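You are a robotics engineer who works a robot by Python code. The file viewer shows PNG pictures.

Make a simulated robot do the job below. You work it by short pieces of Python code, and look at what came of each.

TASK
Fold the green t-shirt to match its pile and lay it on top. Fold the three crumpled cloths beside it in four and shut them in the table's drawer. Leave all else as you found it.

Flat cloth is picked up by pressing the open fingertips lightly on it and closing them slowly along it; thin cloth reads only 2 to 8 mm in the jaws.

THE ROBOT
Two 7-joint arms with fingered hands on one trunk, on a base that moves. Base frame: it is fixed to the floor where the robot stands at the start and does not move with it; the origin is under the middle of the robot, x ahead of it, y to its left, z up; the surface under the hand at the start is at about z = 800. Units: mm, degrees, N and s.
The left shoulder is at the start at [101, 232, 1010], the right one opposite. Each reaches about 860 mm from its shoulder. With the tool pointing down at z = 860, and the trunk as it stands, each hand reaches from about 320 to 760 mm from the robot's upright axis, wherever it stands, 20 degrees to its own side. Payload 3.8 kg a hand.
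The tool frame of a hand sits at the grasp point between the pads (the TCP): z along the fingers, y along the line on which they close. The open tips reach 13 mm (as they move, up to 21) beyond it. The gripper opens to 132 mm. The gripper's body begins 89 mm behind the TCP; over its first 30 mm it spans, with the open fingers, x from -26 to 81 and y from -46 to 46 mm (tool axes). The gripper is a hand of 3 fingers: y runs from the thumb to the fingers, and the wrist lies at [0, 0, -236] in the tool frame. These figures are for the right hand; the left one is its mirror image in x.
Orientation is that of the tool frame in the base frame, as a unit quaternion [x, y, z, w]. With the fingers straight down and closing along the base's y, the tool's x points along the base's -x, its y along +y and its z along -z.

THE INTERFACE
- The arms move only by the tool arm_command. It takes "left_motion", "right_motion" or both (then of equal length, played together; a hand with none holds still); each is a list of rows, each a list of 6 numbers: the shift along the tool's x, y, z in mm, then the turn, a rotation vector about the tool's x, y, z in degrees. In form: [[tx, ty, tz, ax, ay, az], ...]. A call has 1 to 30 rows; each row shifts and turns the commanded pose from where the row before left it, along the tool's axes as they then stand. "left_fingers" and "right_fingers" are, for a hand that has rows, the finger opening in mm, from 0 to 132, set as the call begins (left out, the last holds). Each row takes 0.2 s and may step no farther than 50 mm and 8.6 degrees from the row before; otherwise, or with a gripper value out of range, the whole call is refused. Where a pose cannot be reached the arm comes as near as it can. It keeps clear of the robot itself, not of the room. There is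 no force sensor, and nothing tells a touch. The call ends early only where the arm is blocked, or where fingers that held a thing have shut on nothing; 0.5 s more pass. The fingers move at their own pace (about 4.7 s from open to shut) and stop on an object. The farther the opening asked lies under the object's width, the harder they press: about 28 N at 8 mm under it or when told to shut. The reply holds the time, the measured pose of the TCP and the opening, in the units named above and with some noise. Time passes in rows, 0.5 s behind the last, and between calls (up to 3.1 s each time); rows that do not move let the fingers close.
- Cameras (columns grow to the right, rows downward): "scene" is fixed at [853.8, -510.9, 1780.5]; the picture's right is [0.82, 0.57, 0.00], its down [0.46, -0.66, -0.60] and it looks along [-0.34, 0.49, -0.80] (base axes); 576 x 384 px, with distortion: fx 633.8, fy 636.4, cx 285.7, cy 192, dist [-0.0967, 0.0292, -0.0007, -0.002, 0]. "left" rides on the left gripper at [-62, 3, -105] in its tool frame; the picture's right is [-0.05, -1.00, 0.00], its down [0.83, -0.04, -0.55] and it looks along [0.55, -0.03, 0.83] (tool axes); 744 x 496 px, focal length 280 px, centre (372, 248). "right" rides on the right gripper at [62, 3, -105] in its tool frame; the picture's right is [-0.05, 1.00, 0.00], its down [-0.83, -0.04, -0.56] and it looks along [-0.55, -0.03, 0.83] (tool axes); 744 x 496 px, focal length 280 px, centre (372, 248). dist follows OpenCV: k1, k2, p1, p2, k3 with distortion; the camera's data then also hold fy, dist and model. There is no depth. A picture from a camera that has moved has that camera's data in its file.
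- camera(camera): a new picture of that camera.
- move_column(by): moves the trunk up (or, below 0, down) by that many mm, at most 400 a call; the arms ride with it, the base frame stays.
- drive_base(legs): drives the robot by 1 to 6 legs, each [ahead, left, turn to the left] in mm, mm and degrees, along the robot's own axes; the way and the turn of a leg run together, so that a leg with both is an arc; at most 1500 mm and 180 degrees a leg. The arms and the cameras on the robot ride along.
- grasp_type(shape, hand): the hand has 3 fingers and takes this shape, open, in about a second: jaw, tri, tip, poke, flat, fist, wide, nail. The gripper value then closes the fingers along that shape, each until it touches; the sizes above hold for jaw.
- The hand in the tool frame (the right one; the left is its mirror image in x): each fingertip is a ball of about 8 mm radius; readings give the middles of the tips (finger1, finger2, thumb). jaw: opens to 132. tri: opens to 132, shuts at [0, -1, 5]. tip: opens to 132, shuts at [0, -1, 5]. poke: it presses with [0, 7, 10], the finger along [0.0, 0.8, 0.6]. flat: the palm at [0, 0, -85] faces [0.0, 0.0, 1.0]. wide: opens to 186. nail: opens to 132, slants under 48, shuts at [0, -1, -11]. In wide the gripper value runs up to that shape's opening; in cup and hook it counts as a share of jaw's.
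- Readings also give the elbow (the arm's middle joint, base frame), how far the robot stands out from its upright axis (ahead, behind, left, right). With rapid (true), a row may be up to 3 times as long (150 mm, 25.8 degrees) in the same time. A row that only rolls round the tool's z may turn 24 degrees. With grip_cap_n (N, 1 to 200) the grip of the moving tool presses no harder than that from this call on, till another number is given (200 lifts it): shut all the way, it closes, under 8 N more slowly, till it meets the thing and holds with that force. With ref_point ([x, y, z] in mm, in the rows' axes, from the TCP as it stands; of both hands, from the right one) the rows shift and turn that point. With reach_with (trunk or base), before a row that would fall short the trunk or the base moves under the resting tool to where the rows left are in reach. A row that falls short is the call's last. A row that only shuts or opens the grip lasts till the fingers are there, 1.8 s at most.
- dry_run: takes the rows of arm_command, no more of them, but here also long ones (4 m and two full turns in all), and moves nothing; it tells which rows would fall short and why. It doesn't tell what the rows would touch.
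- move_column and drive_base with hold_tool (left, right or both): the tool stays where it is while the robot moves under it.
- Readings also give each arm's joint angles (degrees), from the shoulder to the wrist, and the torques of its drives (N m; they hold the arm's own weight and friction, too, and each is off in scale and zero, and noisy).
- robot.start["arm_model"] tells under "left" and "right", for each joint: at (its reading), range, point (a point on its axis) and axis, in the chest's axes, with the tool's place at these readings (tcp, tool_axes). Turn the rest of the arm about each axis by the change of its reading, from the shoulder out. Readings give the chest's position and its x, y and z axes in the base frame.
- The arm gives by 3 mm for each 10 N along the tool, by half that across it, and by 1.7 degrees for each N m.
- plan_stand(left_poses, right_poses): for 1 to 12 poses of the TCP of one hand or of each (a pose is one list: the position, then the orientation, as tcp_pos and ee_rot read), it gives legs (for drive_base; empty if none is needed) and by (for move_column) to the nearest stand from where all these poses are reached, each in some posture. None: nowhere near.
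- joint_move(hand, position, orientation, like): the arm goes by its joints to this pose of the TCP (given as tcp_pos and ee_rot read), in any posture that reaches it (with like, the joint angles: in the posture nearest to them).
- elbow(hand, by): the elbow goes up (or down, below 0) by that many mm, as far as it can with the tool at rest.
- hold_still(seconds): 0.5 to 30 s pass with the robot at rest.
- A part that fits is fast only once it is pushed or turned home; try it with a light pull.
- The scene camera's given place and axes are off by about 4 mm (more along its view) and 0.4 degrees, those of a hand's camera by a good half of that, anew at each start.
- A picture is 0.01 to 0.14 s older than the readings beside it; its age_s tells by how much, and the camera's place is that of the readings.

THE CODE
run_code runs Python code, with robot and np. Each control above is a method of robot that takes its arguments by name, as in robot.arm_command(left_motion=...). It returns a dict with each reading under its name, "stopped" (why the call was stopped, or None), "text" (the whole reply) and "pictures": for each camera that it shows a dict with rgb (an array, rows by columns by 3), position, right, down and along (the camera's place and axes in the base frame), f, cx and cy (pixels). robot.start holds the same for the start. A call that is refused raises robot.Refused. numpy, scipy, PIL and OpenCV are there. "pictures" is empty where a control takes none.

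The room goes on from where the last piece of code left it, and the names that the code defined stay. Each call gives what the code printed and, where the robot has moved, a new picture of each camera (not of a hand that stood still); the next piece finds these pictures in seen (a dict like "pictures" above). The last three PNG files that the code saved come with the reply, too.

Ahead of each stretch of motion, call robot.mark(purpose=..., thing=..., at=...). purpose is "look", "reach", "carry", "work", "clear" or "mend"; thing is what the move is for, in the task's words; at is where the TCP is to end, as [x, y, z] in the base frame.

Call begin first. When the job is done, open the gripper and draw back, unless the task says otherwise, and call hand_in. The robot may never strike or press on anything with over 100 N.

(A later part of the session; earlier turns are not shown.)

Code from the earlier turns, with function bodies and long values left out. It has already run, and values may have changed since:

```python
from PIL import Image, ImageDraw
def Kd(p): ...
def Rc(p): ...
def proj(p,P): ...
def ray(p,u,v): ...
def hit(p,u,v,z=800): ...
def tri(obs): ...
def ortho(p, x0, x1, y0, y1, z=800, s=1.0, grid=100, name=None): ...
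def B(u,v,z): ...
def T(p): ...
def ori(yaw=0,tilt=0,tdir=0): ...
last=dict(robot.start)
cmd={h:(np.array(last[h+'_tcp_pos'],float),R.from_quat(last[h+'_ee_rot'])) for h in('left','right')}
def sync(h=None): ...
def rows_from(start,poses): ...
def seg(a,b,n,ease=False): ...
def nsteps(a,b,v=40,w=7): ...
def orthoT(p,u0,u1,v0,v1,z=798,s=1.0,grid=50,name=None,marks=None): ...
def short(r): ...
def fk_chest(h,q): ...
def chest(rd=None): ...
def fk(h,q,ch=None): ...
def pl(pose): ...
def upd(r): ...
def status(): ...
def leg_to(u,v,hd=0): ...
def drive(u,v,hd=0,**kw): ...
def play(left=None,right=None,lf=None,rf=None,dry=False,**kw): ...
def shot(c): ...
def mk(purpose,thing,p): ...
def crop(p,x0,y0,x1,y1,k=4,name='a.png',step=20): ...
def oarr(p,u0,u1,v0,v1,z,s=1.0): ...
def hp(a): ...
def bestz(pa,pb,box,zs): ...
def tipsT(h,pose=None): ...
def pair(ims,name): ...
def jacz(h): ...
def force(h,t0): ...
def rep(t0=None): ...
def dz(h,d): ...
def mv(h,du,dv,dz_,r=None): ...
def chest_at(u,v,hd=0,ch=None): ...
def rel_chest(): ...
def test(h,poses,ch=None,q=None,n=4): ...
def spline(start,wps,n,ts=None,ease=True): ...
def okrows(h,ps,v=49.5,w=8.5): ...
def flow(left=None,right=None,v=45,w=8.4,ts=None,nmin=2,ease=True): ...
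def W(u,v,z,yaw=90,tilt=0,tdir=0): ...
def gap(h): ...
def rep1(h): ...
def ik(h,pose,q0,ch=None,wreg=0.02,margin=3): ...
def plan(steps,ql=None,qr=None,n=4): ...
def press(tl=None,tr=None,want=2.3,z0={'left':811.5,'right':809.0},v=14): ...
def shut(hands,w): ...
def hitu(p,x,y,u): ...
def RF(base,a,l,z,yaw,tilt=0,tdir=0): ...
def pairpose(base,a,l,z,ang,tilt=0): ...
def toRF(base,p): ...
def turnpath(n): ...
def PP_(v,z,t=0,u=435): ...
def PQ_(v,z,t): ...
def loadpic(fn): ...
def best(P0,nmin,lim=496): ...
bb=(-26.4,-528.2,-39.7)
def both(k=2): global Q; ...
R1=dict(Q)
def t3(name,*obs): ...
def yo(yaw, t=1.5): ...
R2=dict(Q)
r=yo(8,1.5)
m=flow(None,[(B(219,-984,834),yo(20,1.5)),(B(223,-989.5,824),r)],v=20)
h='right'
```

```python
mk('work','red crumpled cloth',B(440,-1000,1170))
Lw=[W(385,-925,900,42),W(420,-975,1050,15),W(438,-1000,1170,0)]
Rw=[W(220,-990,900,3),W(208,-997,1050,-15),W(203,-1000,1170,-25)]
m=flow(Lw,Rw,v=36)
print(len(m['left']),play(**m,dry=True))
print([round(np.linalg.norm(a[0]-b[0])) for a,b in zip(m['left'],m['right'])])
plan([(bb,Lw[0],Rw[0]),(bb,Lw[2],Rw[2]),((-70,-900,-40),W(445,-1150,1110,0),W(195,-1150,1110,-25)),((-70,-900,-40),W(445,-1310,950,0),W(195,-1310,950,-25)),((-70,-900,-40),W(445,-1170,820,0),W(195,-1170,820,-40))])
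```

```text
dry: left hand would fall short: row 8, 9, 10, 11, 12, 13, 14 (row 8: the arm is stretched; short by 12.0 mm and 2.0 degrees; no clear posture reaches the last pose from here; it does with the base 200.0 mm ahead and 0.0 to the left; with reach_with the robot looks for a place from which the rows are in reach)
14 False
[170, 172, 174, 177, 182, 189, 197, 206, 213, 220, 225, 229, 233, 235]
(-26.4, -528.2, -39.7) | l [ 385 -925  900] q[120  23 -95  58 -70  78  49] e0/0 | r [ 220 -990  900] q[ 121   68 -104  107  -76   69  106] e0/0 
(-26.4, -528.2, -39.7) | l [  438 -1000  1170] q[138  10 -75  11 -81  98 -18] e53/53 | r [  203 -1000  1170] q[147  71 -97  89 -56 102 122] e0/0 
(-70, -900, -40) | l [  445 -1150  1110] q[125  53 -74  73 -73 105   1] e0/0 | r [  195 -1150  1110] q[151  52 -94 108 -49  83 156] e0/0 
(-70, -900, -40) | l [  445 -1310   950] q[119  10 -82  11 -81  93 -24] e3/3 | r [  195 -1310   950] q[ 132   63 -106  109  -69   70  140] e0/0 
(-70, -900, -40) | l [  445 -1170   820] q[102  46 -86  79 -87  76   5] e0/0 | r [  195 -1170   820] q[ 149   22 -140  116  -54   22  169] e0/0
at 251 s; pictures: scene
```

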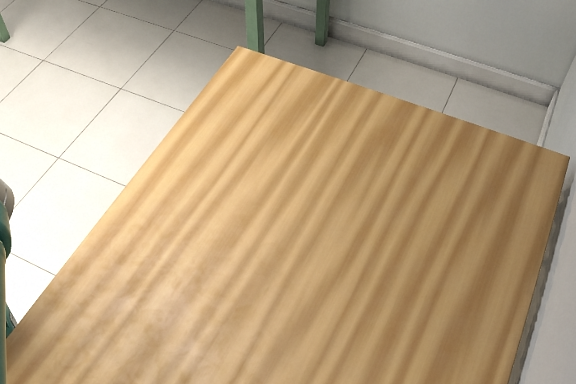

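```python
Lw=[W(374,-905,900,52),W(380,-895,1050,50),W(383,-890,1170,48)]
Rw=[W(224,-997,900,10),W(226,-1040,1050,17),W(226,-1065,1170,22)]
m=flow(Lw,Rw,v=36)
print(len(m['left']),play(**m,dry=True))
print([round(np.linalg.norm(a[0]-b[0])) for a,b in zip(m['left'],m['right'])])
for b2 in[(-60,-930,-48),(-50,-960,-45)]:
  plan([(bb,Lw[0],Rw[0]),(bb,Lw[2],Rw[2]),(b2,W(445,-1150,1110,0),W(195,-1150,1110,-25)),(b2,W(445,-1310,950,0),W(195,-1310,950,-25)),(b2,W(445,-1170,820,0),W(195,-1170,820,-30))])
```

```text
dry: every row is in reach
14 True
[170, 171, 173, 176, 180, 187, 195, 204, 212, 218, 224, 229, 232, 235]
(-26.4, -528.2, -39.7) | l [ 374 -905  900] q[122  27 -97  68 -70  76  64] e0/0 | r [ 224 -997  900] q[ 121   68 -103  106  -76   70   98] e0/0 
(-26.4, -528.2, -39.7) | l [ 383 -890 1170] q[142  27 -88  43 -60 106  47] e0/0 | r [  226 -1065  1170] q[140  67 -94  72 -62 105  64] e0/0 
(-60, -930, -48) | l [  445 -1150  1110] q[131  72 -84  91 -65 101   7] e0/0 | r [  195 -1150  1110] q[156  42 -95 104 -44  78 152] e0/0 
(-60, -930, -48) | l [  445 -1310   950] q[117  43 -89  62 -74  86   1] e0/0 | r [  195 -1310   950] q[ 137   50 -109  106  -64   65  139] e0/0 
(-60, -930, -48) | l [  445 -1170   820] q[105  64 -95  98 -85  68  13] e0/0 | r [  195 -1170   820] q[ 143   20 -126  113  -67   34  169] e0/0 
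(-26.4, -528.2, -39.7) | l [ 374 -905  900] q[122  27 -97  68 -70  76  64] e0/0 | r [ 224 -997  900] q[ 121   68 -103  106  -76   70   98] e0/0 
(-26.4, -528.2, -39.7) | l [ 383 -890 1170] q[142  27 -88  43 -60 106  47] e0/0 | r [  226 -1065  1170] q[140  67 -94  72 -62 105  64] e0/0 
(-50, -960, -45) | l [  445 -1150  1110] q[131  73 -83  95 -64 100   8] e0/0 | r [  195 -1150  1110] q[159  43 -95 108 -42  76 157] e0/0 
(-50, -960, -45) | l [  445 -1310   950] q[118  44 -89  69 -74  85   4] e0/0 | r [  195 -1310   950] q[ 140   53 -111  114  -65   63  146] e0/0 
(-50, -960, -45) | l [  445 -1170   820] q[105  64 -95 102 -87  68  15] e0/0 | r [  195 -1170   820] q[ 153   13 -132  117  -56   22  169] e0/0
at 251 s; pictures: scene
```

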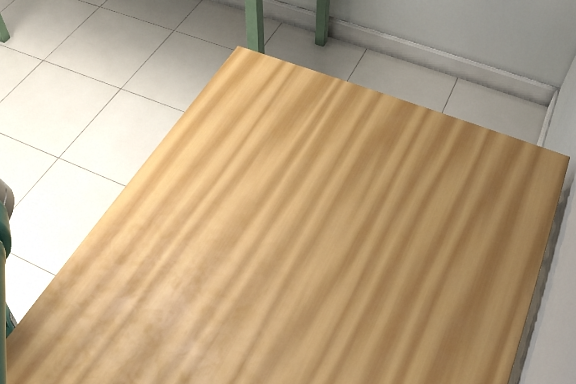

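```python
mk('work','red crumpled cloth',B(383,-890,1170))
play(**m); status(); print(gap('left'),gap('right'))
both()
for c in Q: Image.fromarray(Q[c]['rgb']).resize((1488,992),Image.BICUBIC).save(f'n_{c}.png')
```

```text
t 254.6 base uv [ -26.4 -528.2] hd -39.7 chest [  -6. -543. 1125.] travel [-422.0, 60.0]
left tcpT [ 382.  -889.  1170.3] cmd [ 383. -890. 1170.] w 0.0 q [142.  27. -89.  44. -59. 105.  47.]
right tcpT [  225.1 -1064.1  1169.4] cmd [  226. -1065.  1170.] w 0.0 q [141.  67. -95.  72. -61. 105.  64.]
9.8 11.3
at 255 s; pictures: scene, right, left, n_left.png, n_right.png
```

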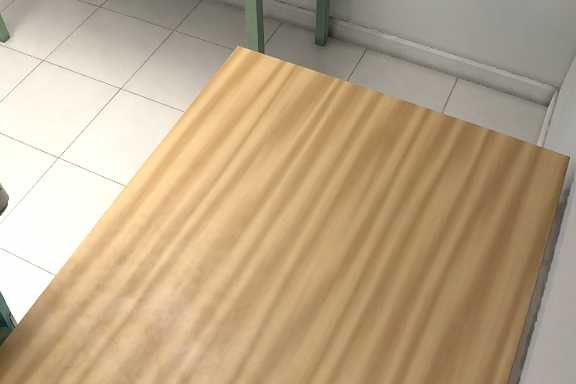

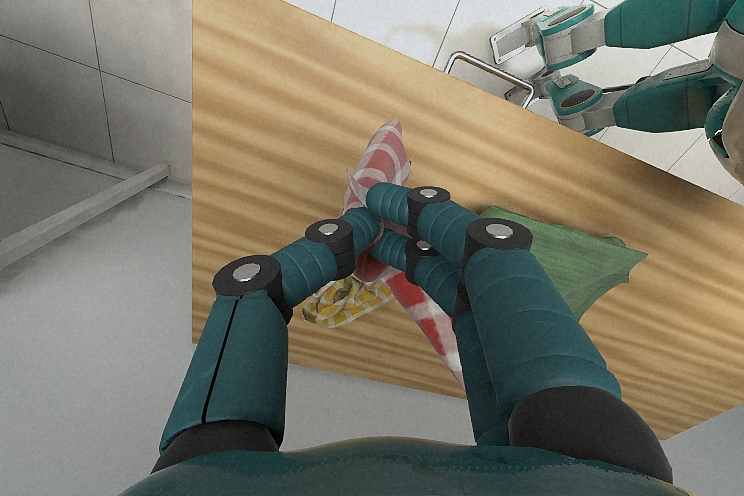

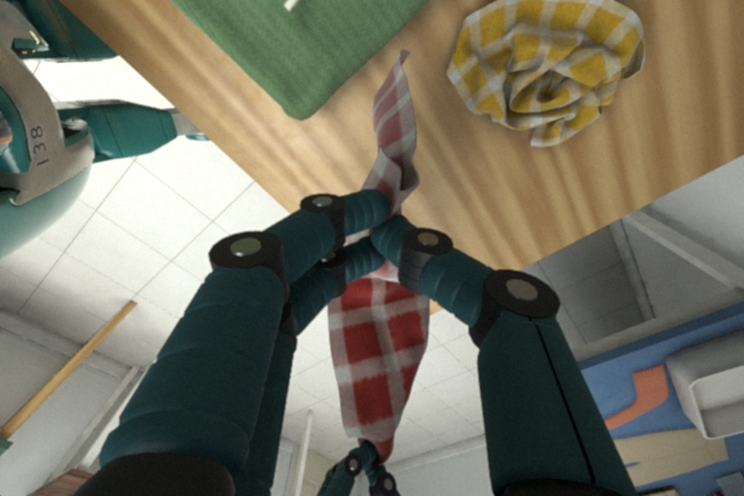

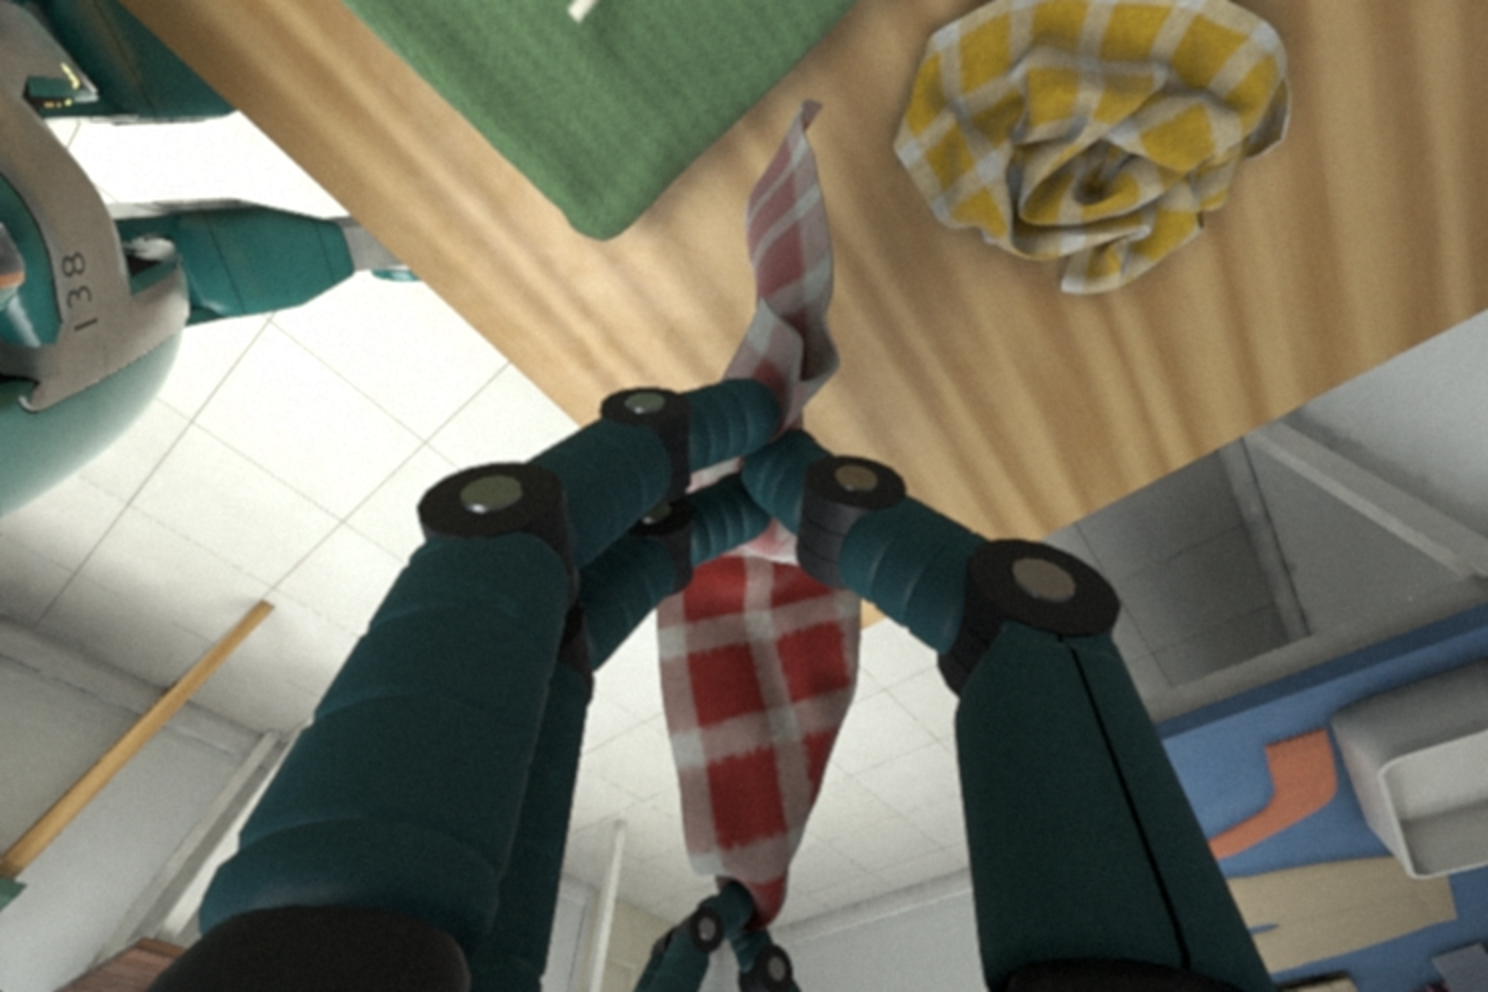

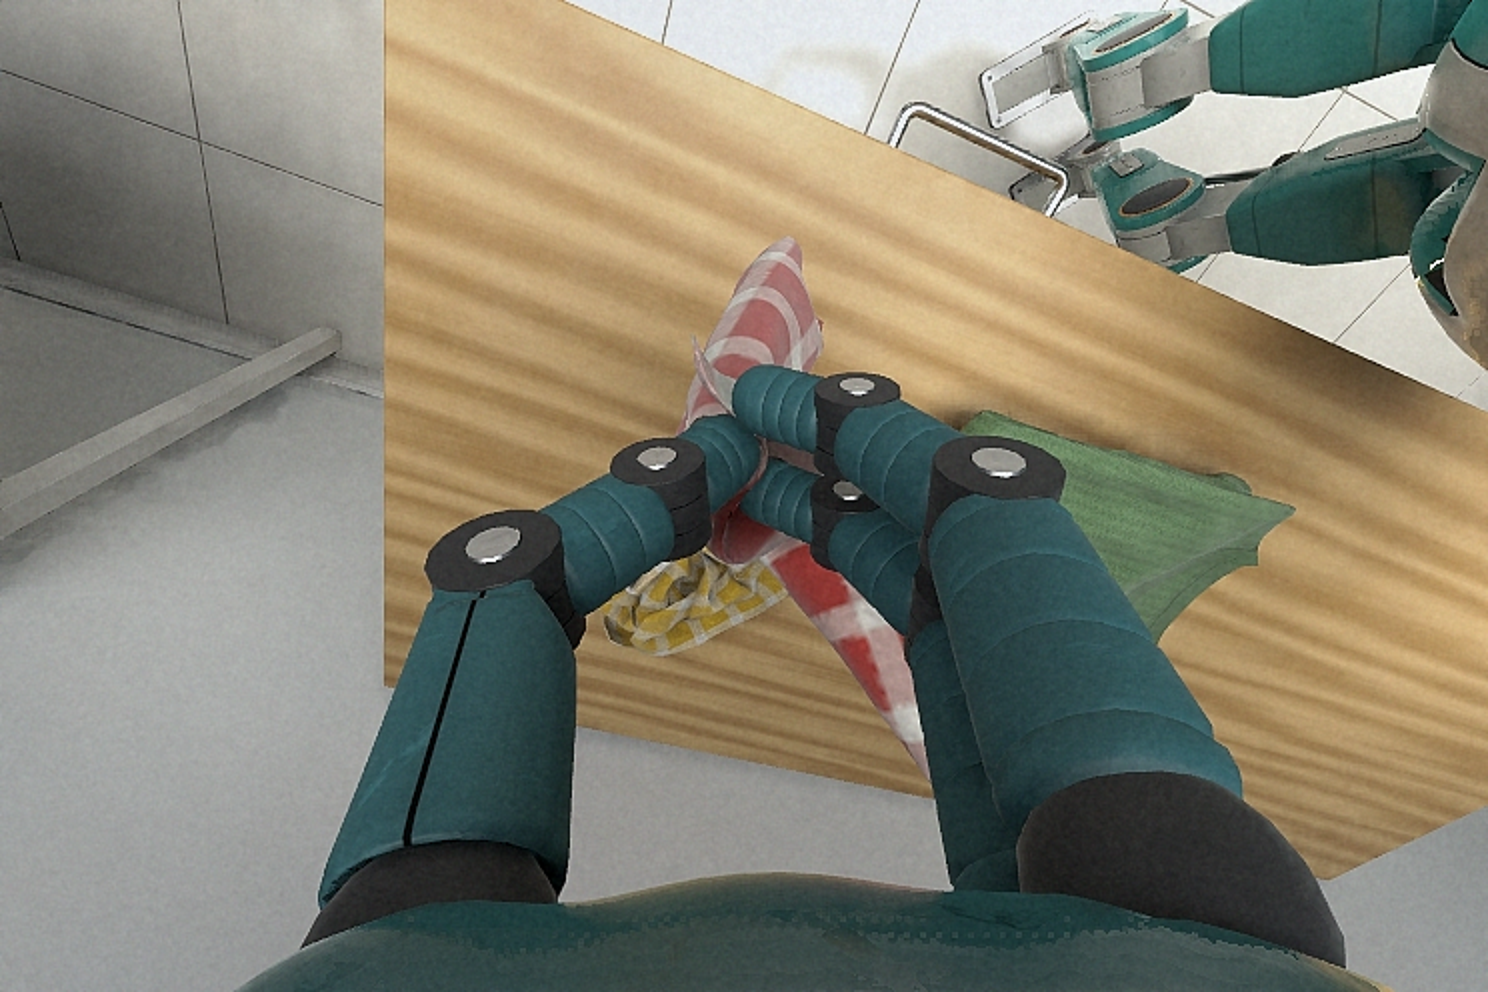

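```python
R3=dict(Q)
for h,(x,y) in(('left',(405,50)),('right',(395,119))):
    print(h,[(z,np.round(T(hit(Q[h],x,y,z))[:2]).tolist()) for z in(920,900,880,860)])
crop(Q['right'],420,30,560,130,k=8,name='a.png',step=10)
crop(R2['right'],420,20,610,230,k=5,name='b.png',step=10)
crop(R1['right'],490,55,610,205,k=7,name='c.png',step=10)
```

```text
left [(920, [454.0, -854.0]), (900, [456.0, -855.0]), (880, [457.0, -856.0]), (860, [459.0, -856.0])]
right [(920, [211.0, -1039.0]), (900, [213.0, -1037.0]), (880, [216.0, -1034.0]), (860, [218.0, -1032.0])]
at 255 s; pictures: a.png, b.png, c.png
```

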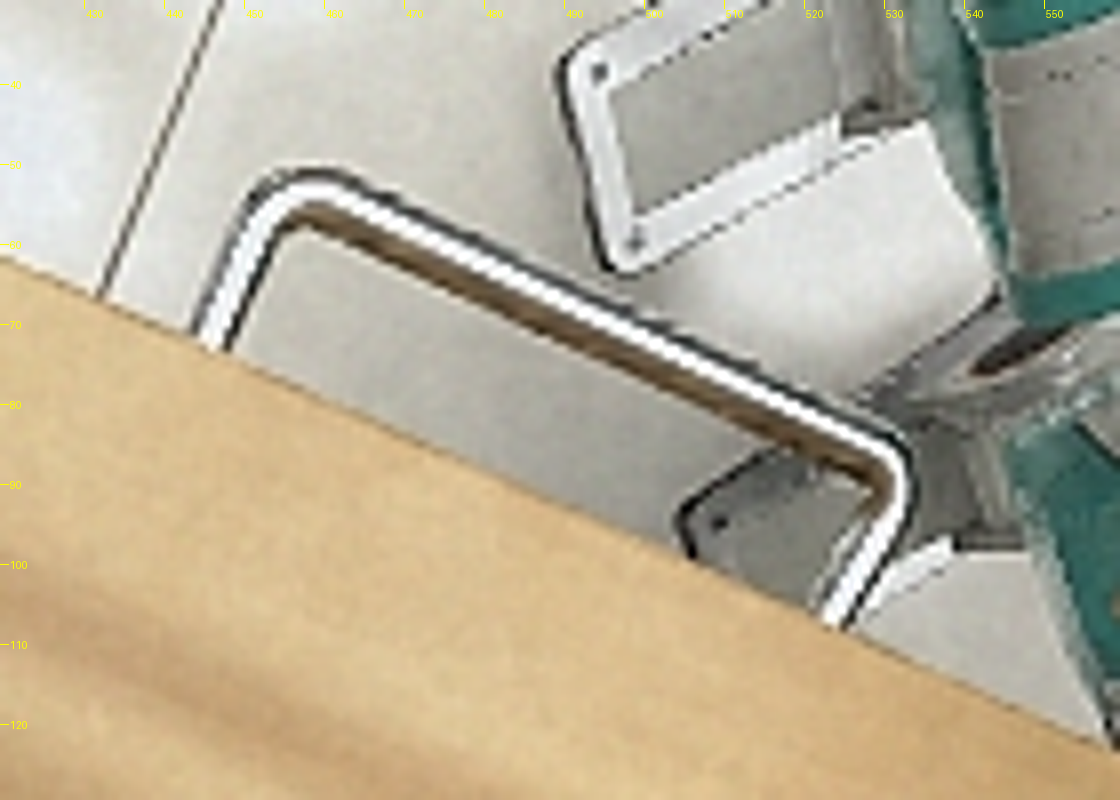

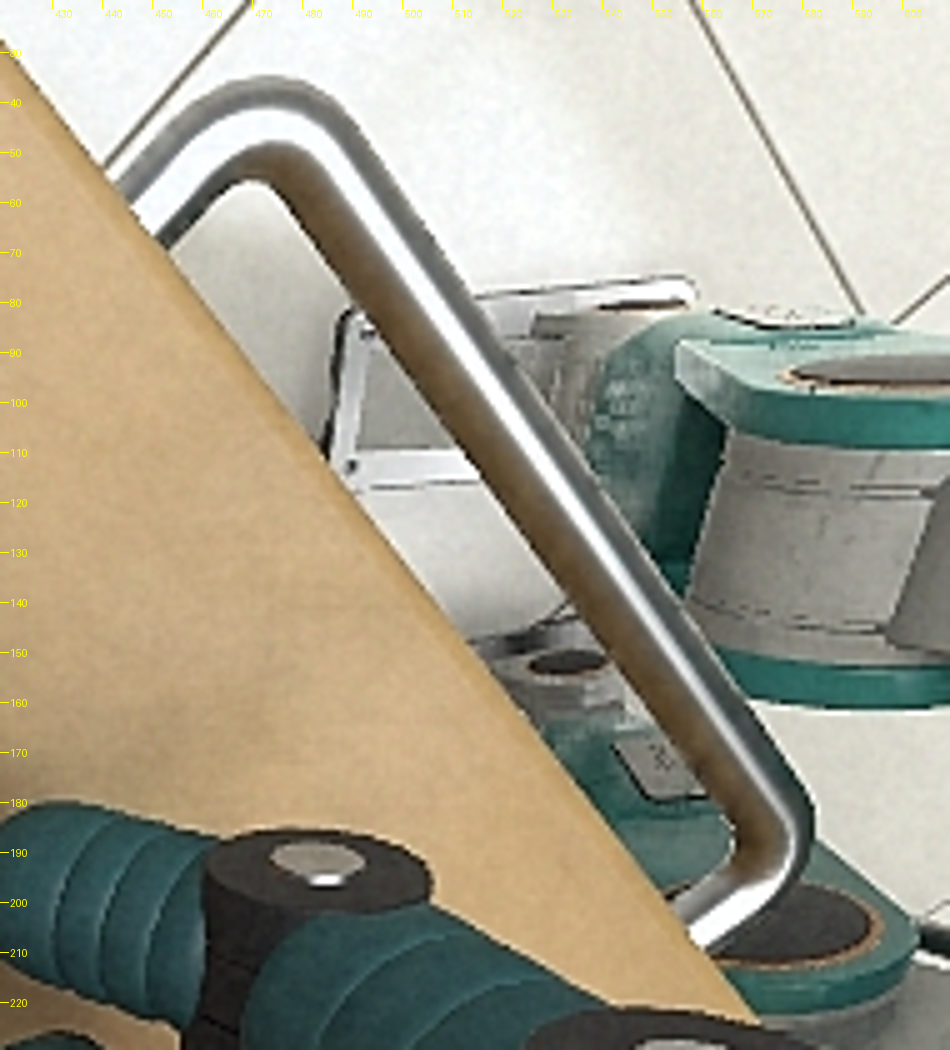

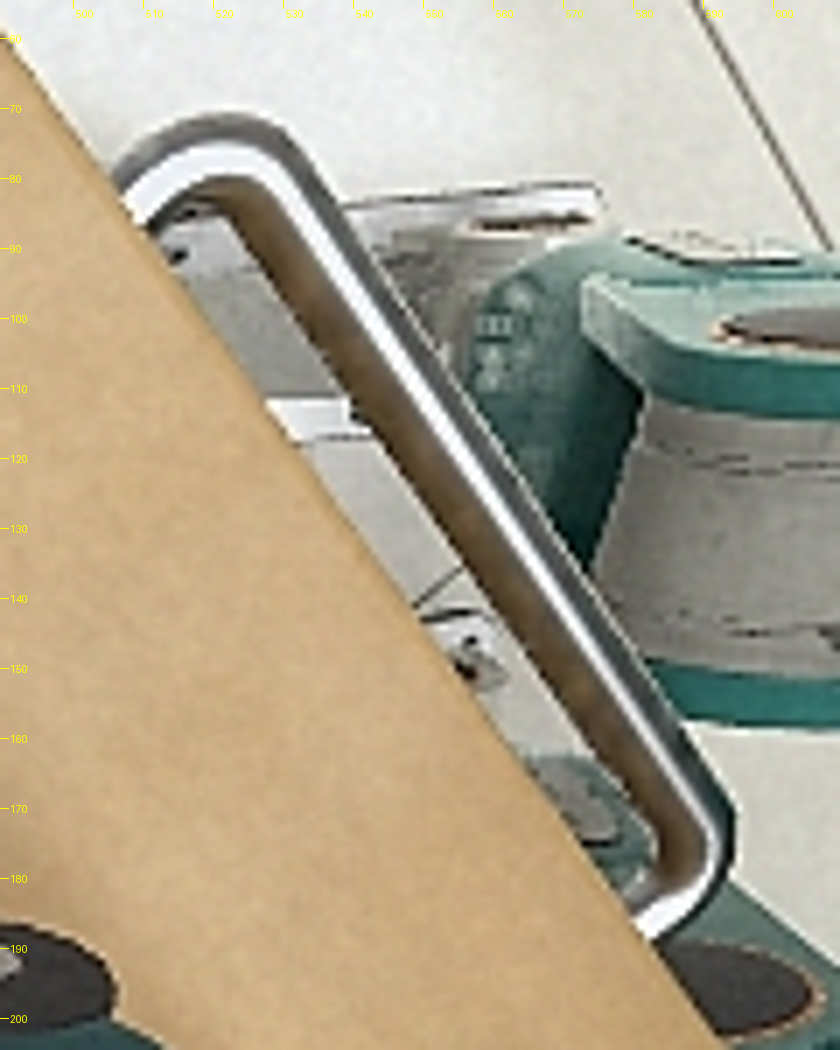

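```python
t3('handle R bend',(R3['right'],456.5,54.5),(R2['right'],472,45),(R1['right'],522,77))
t3('handle L bend',(R3['right'],530.5,88),(R2['right'],574.5,187.5),(R1['right'],588.5,175))
print('table edge',[np.round(T(hit(R2['right'],x,y,799)),1) for x,y in((420,28),(560,209))],[np.round(T(hit(R3['right'],x,y,799)),1) for x,y in((420,61.5),(192,50),(192,300))])
```

```text
handle R bend [ 112.2 -954.6  718.2] [[-0.3, -0.8], [-1.4, 1.3], [0.8, 0.7]]
handle L bend [ 111.4 -805.1  708.4] [[0.2, -1.2], [-1.8, 1.4], [0.3, 0.4]]
table edge [array([ 141.4, -991. ,  799. ]), array([ 142.9, -879.4,  799. ])] [array([  144.8, -1017.7,   799. ]), array([  234.7, -1321.3,   799. ]), array([  738.1, -1328.1,   799. ])]
at 255 s; pictures: none, as the robot has not moved
```

```python
q=R3['right']
for n,(x,y) in dict(thigh1=(620,128),thigh2=(665,131),thigh3=(706,129),pel1=(708,150),pel2=(728,175),pel3=(744,188),knee=(560,122)).items():
    print(n,[(z,np.round(T(hit(q,x,y,z))[:2]).astype(int).tolist()) for z in(450,600,713,800,900)])
print('blue leg',T(hit(q,165,172,0)))
for b2 in[(-100,-950,-50),(-110,-980,-45)]:
  plan([(b2,W(465,-1085,1150,0),W(210,-1085,1180,-15)),(b2,W(465,-1295,925,0),W(210,-1295,950,-15)),(b2,W(465,-1165,820,0),W(210,-1165,820,-25))])
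```

```text
thigh1 [(450, [90, -381]), (600, [104, -509]), (713, [114, -606]), (800, [122, -680]), (900, [132, -765])]
thigh2 [(450, [55, -255]), (600, [76, -406]), (713, [91, -520]), (800, [102, -608]), (900, [116, -709])]
thigh3 [(450, [15, -152]), (600, [42, -322]), (713, [63, -450]), (800, [79, -548]), (900, [97, -661])]
pel1 [(450, [54, -92]), (600, [75, -272]), (713, [90, -409]), (800, [102, -514]), (900, [115, -634])]
pel2 [(450, [89, 38]), (600, [103, -167]), (713, [113, -321]), (800, [121, -439]), (900, [131, -576])]
pel3 [(450, [102, 127]), (600, [114, -94]), (713, [123, -260]), (800, [129, -388]), (900, [137, -535])]
knee [(450, [131, -549]), (600, [137, -647]), (713, [142, -720]), (800, [146, -777]), (900, [150, -842])]
blue leg [  878.6456593  -1842.96029346     0.        ]
(-100, -950, -50) | l [  465 -1085  1150] q[134  87 -85  91 -66 109  -5] e0/0 | r [  210 -1085  1180] q[163  23 -91  77 -36  89 139] e0/0 
(-100, -950, -50) | l [  465 -1295   925] q[113  52 -91  64 -74  83  -5] e0/0 | r [  210 -1295   950] q[ 138   36 -109   94  -58   65  127] e0/0 
(-100, -950, -50) | l [  465 -1165   820] q[103  72 -96  94 -83  67   2] e0/0 | r [  210 -1165   820] q[ 136   15 -115   98  -67   47  160] e0/0 
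(-110, -980, -45) | l [  465 -1085  1150] q[133  84 -84  88 -66 109  -9] e0/0 | r [  210 -1085  1180] q[164  23 -91  77 -35  88 144] e0/0 
(-110, -980, -45) | l [  465 -1295   925] q[114  49 -90  63 -75  83  -8] e0/0 | r [  210 -1295   950] q[ 140   39 -110   99  -58   63  134] e0/0 
(-110, -980, -45) | l [  465 -1165   820] q[103  69 -95  92 -83  68  -1] e0/0 | r [  210 -1165   820] q[ 137   15 -116  100  -66   46  166] e0/0
at 255 s; pictures: none, as the robot has not moved
```

```python
mk('carry','red crumpled cloth',B(465,-1085,1140))
drive(-95,-945,-50); status()
L=W(465,-1085,1135,0); Rr=W(212,-1085,1165,-15)
m=flow([L],[Rr],v=36)
print([round(np.linalg.norm(a[0]-b[0])) for a,b in zip(m['left'],m['right'])])
# keep the grips' distance growing evenly while the pair turns
def pairpath(L1,R1,n,d1=None):
    L0,R0=cmd['left'],cmd['right']
    Ls=seg(L0,L1,n,ease=True); Rs=seg(R0,R1,n,ease=True)
    d0=np.linalg.norm(L0[0]-R0[0]); d1=np.linalg.norm(L1[0]-R1[0])
    out={'left':[],'right':[]}
    for i,(a,b) in enumerate(zip(Ls,Rs)):
        c=(a[0]+b[0])/2; e=(a[0]-b[0]); e/=np.linalg.norm(e); d=d0+(d1-d0)*(i+1)/n
        out['left'].append((c+e*d/2,a[1])); out['right'].append((c-e*d/2,b[1]))
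    return out
m=pairpath(L,Rr,len(m['left'])+2)
if play(**m,dry=True):
    play(**m); status(); print(gap('left'),gap('right'))
both()
for c in Q: Image.fromarray(Q[c]['rgb']).resize((1488,992),Image.BICUBIC).save(f'n_{c}.png')
```

```text
t 258.3 base uv [ -93.7 -943.8] hd -50.2 chest [ -76. -961. 1125.] travel [-422.0, 59.0]
left tcpT [  244.  -1371.1  1170.3] cmd [  244.  -1371.1  1170.3] w 0.0 q [142.  27. -89.  43. -59. 105.  47.]
right tcpT [   57.5 -1515.2  1170. ] cmd [   57.5 -1515.2  1170. ] w 0.0 q [141.  67. -95.  72. -61. 105.  64.]
[234, 233, 232, 231, 230, 230, 231, 232, 234, 236, 239, 242, 246, 249, 252, 255]
dry: every row is in reach
t 262.4 base uv [ -93.9 -944.1] hd -50.2 chest [ -76. -962. 1126.] travel [-422.0, 59.0]
left tcpT [  464.1 -1086.   1134.8] cmd [  465. -1085.  1135.] w 0.0 q [130.  87. -83.  93. -66. 107.  -2.]
right tcpT [  211.5 -1085.8  1165. ] cmd [  212. -1085.  1165.] w 0.0 q [159.  25. -87.  82. -41.  88. 143.]
9.4 10.8
at 262 s; pictures: scene, right, left, n_left.png, n_right.png
```

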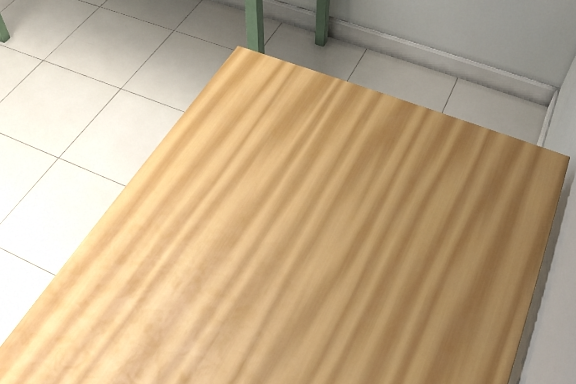

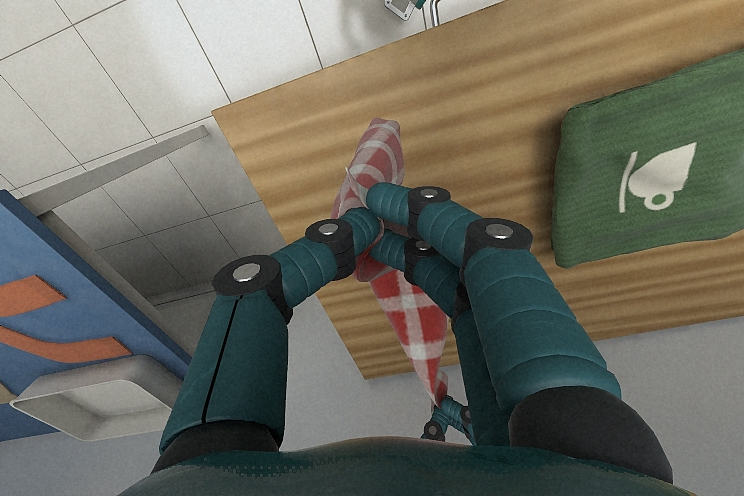

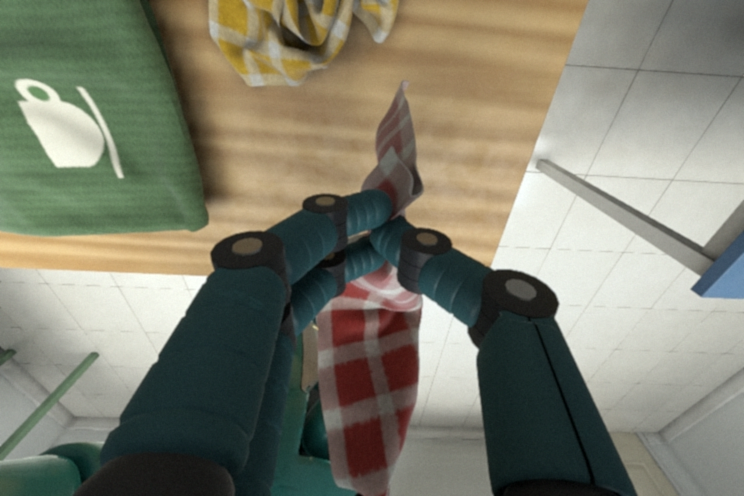

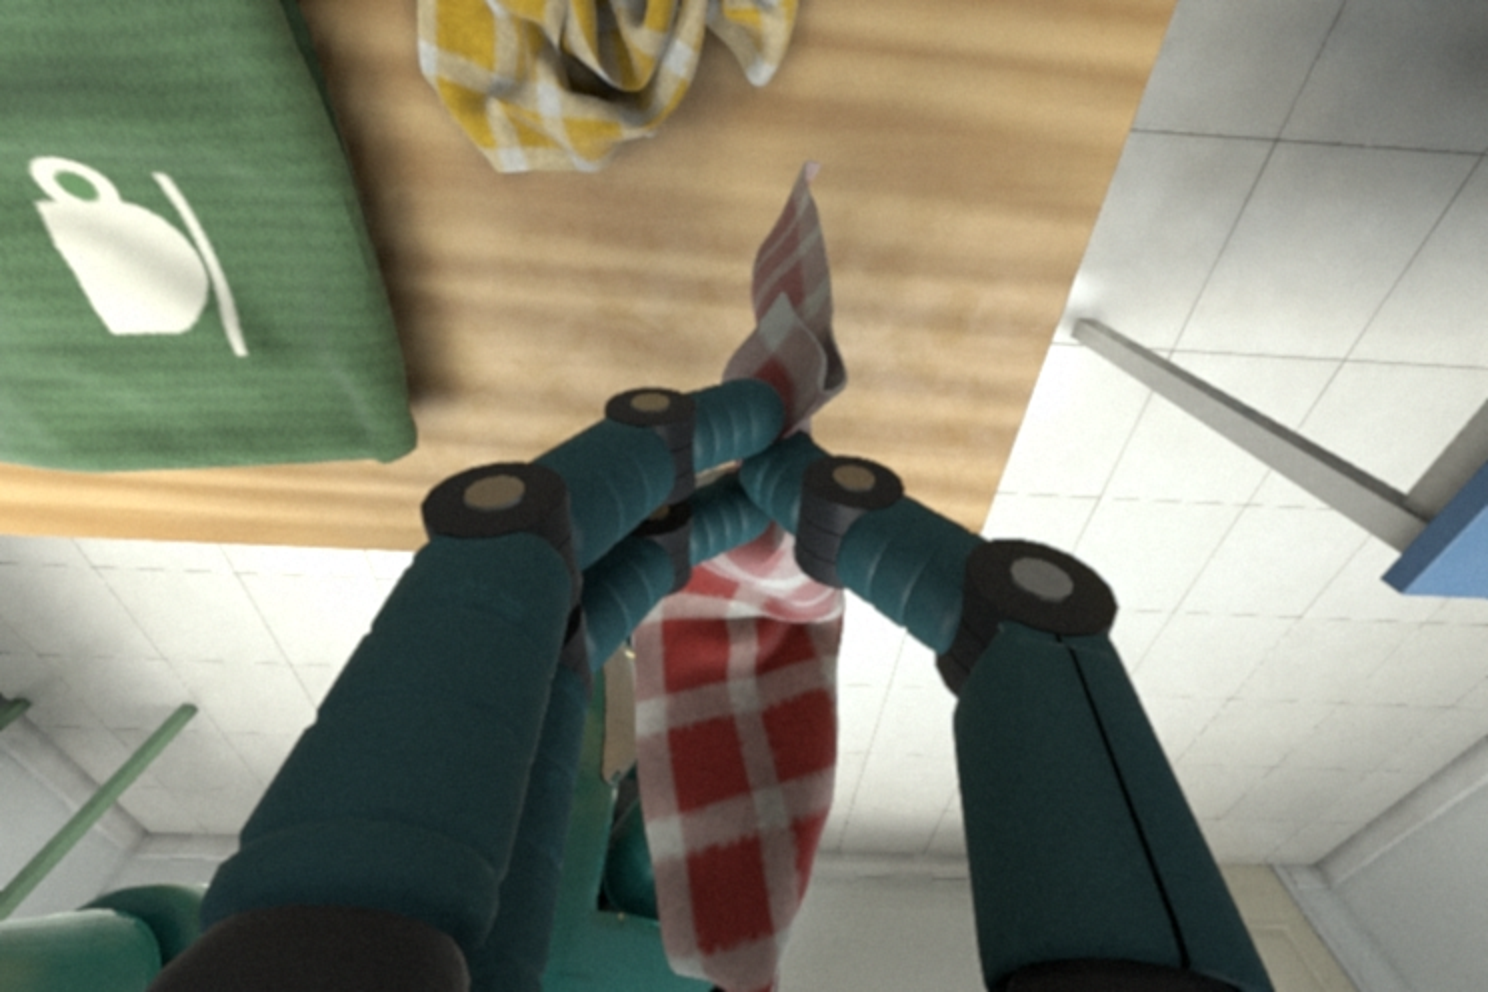

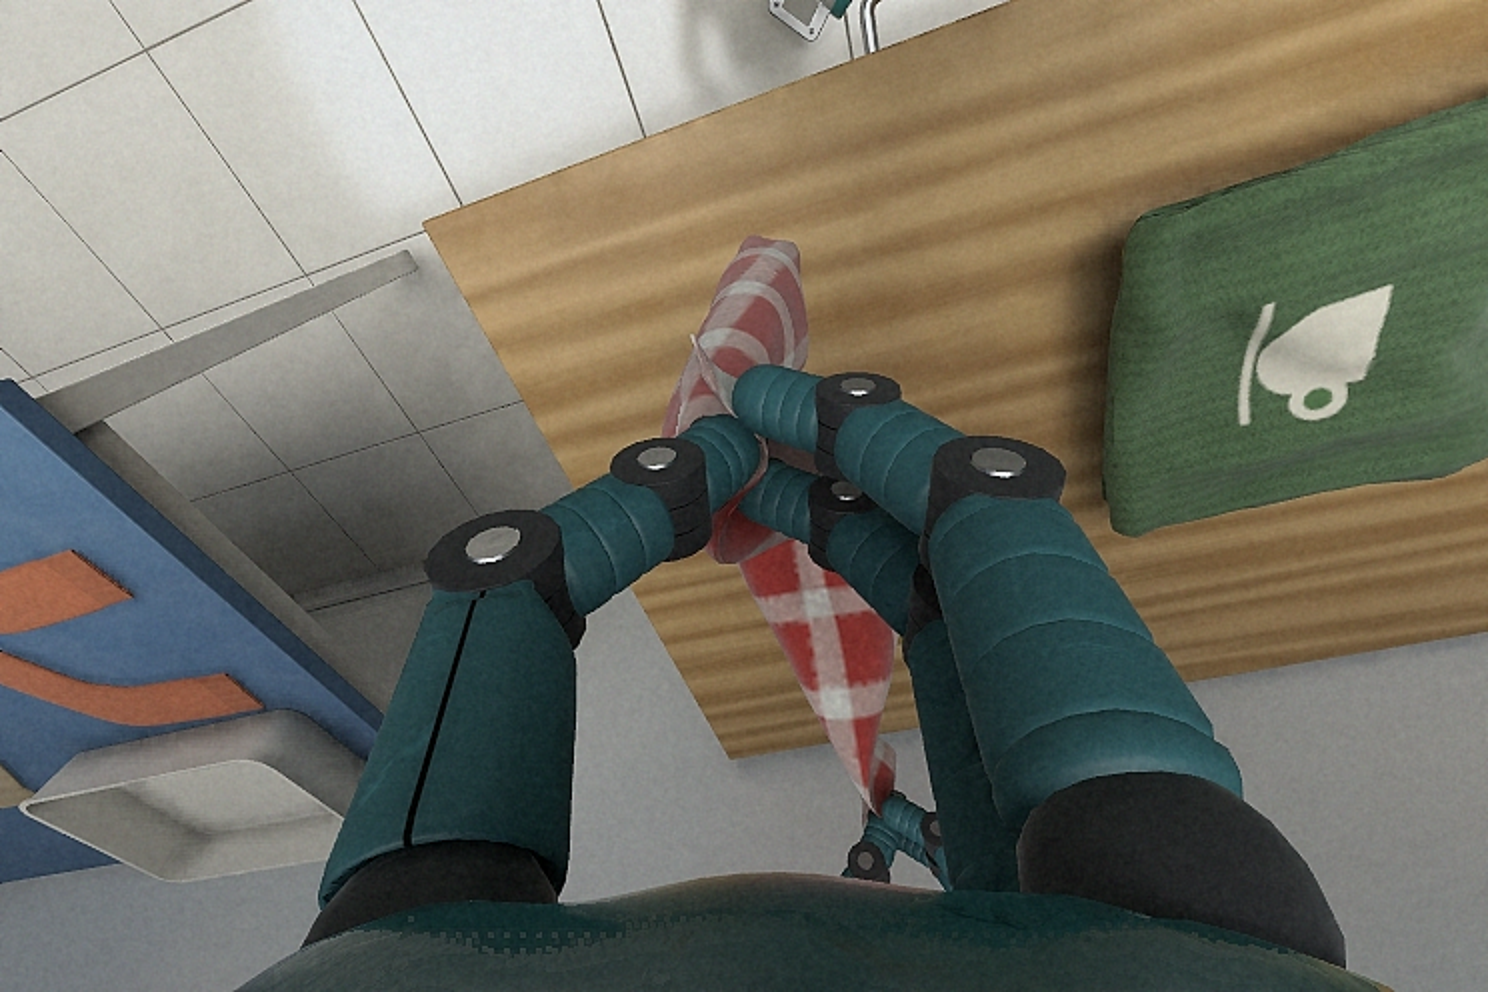

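```python
R4=dict(Q)
a=crop(Q['right'],320,105,430,225,k=8,name=None,step=10); b=crop(R3['right'],320,105,430,225,k=8,name=None,step=10)
pair([a,b],'a.png')
for h,(x,y) in(('left',(406,81)),('right',(375,118)),('right',(399,122))):
    print(h,[(z,np.round(T(hit(Q[h],x,y,z))[:2]).tolist()) for z in(1000,920,880,840)])
print('table corner',T(hit(Q['right'],212,110,799)),T(hit(Q['right'],500,2,799)),T(hit(Q['right'],366,379,799)), T(hit(Q['left'],492,266,799)))
```

```text
left [(1000, [515.0, -1107.0]), (920, [512.0, -1116.0]), (880, [510.0, -1120.0]), (840, [508.0, -1124.0])]
right [(1000, [194.0, -1077.0]), (920, [206.0, -1080.0]), (880, [213.0, -1081.0]), (840, [219.0, -1083.0])]
right [(1000, [204.0, -1058.0]), (920, [219.0, -1055.0]), (880, [227.0, -1053.0]), (840, [235.0, -1052.0])]
table corner [  137.59856417 -1315.80506731   799.        ] [ 145.91585438 -891.55234379  799.        ] [  893.9793441  -1327.03436687   799.        ] [  203.34287498 -1334.21202717   799.        ]
at 262 s; pictures: a.png
```

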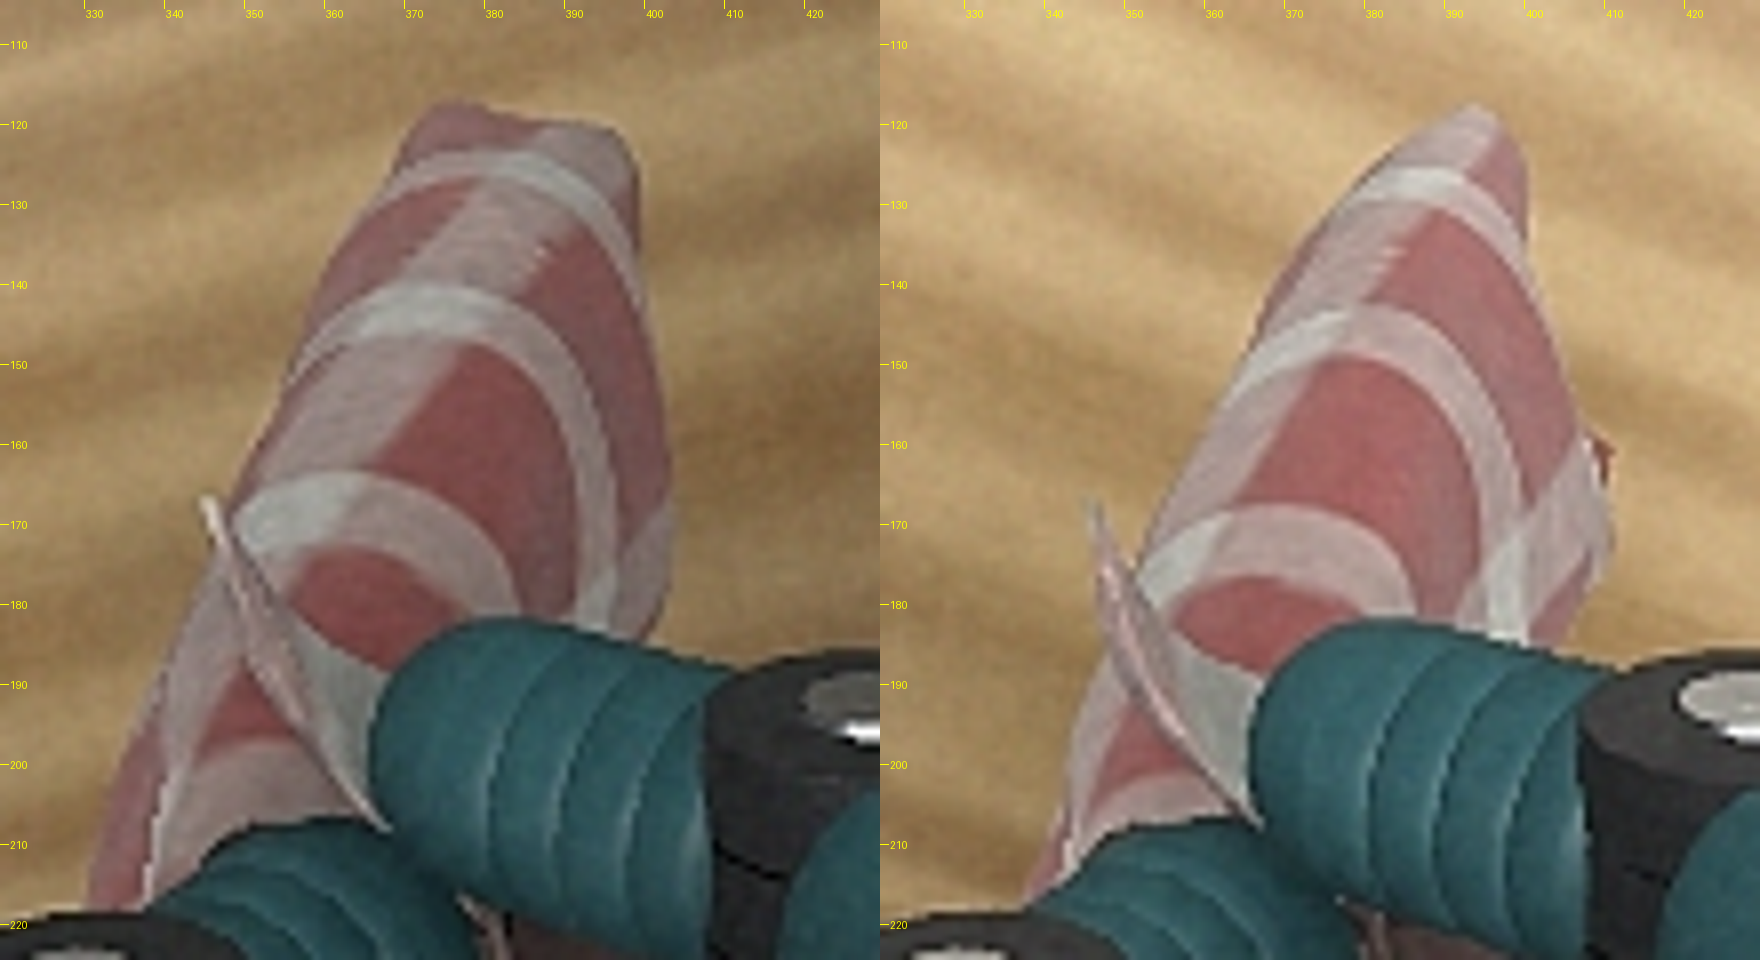

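```python
mk('work','red crumpled cloth',B(467,-1295,930))
Lw=[W(466,-1145,1080,0),W(467,-1225,1010,0),W(467,-1297,932,0)]
Rw=[W(208,-1145,1118,-12),W(207,-1225,1046,-12),W(207,-1297,965,-12)]
m=flow(Lw,Rw,v=28)
if play(**m,dry=True):
    play(**m); status(); print(gap('left'),gap('right'))
both()
for c in Q: Image.fromarray(Q[c]['rgb']).resize((1488,992),Image.BICUBIC).save(f'n_{c}.png')
```

```text
dry: every row is in reach
t 265.8 base uv [ -93.9 -944.1] hd -50.2 chest [ -76. -961. 1126.] travel [-422.0, 59.0]
left tcpT [  466.6 -1298.1   931.3] cmd [  467. -1297.   932.] w 0.0 q [114.  50. -91.  62. -74.  84.  -5.]
right tcpT [  206.6 -1298.    964.5] cmd [  207. -1297.   965.] w 0.0 q [ 134.   40. -101.   95.  -63.   71.  126.]
9.4 10.8
at 266 s; pictures: scene, right, left, n_left.png, n_right.png
```

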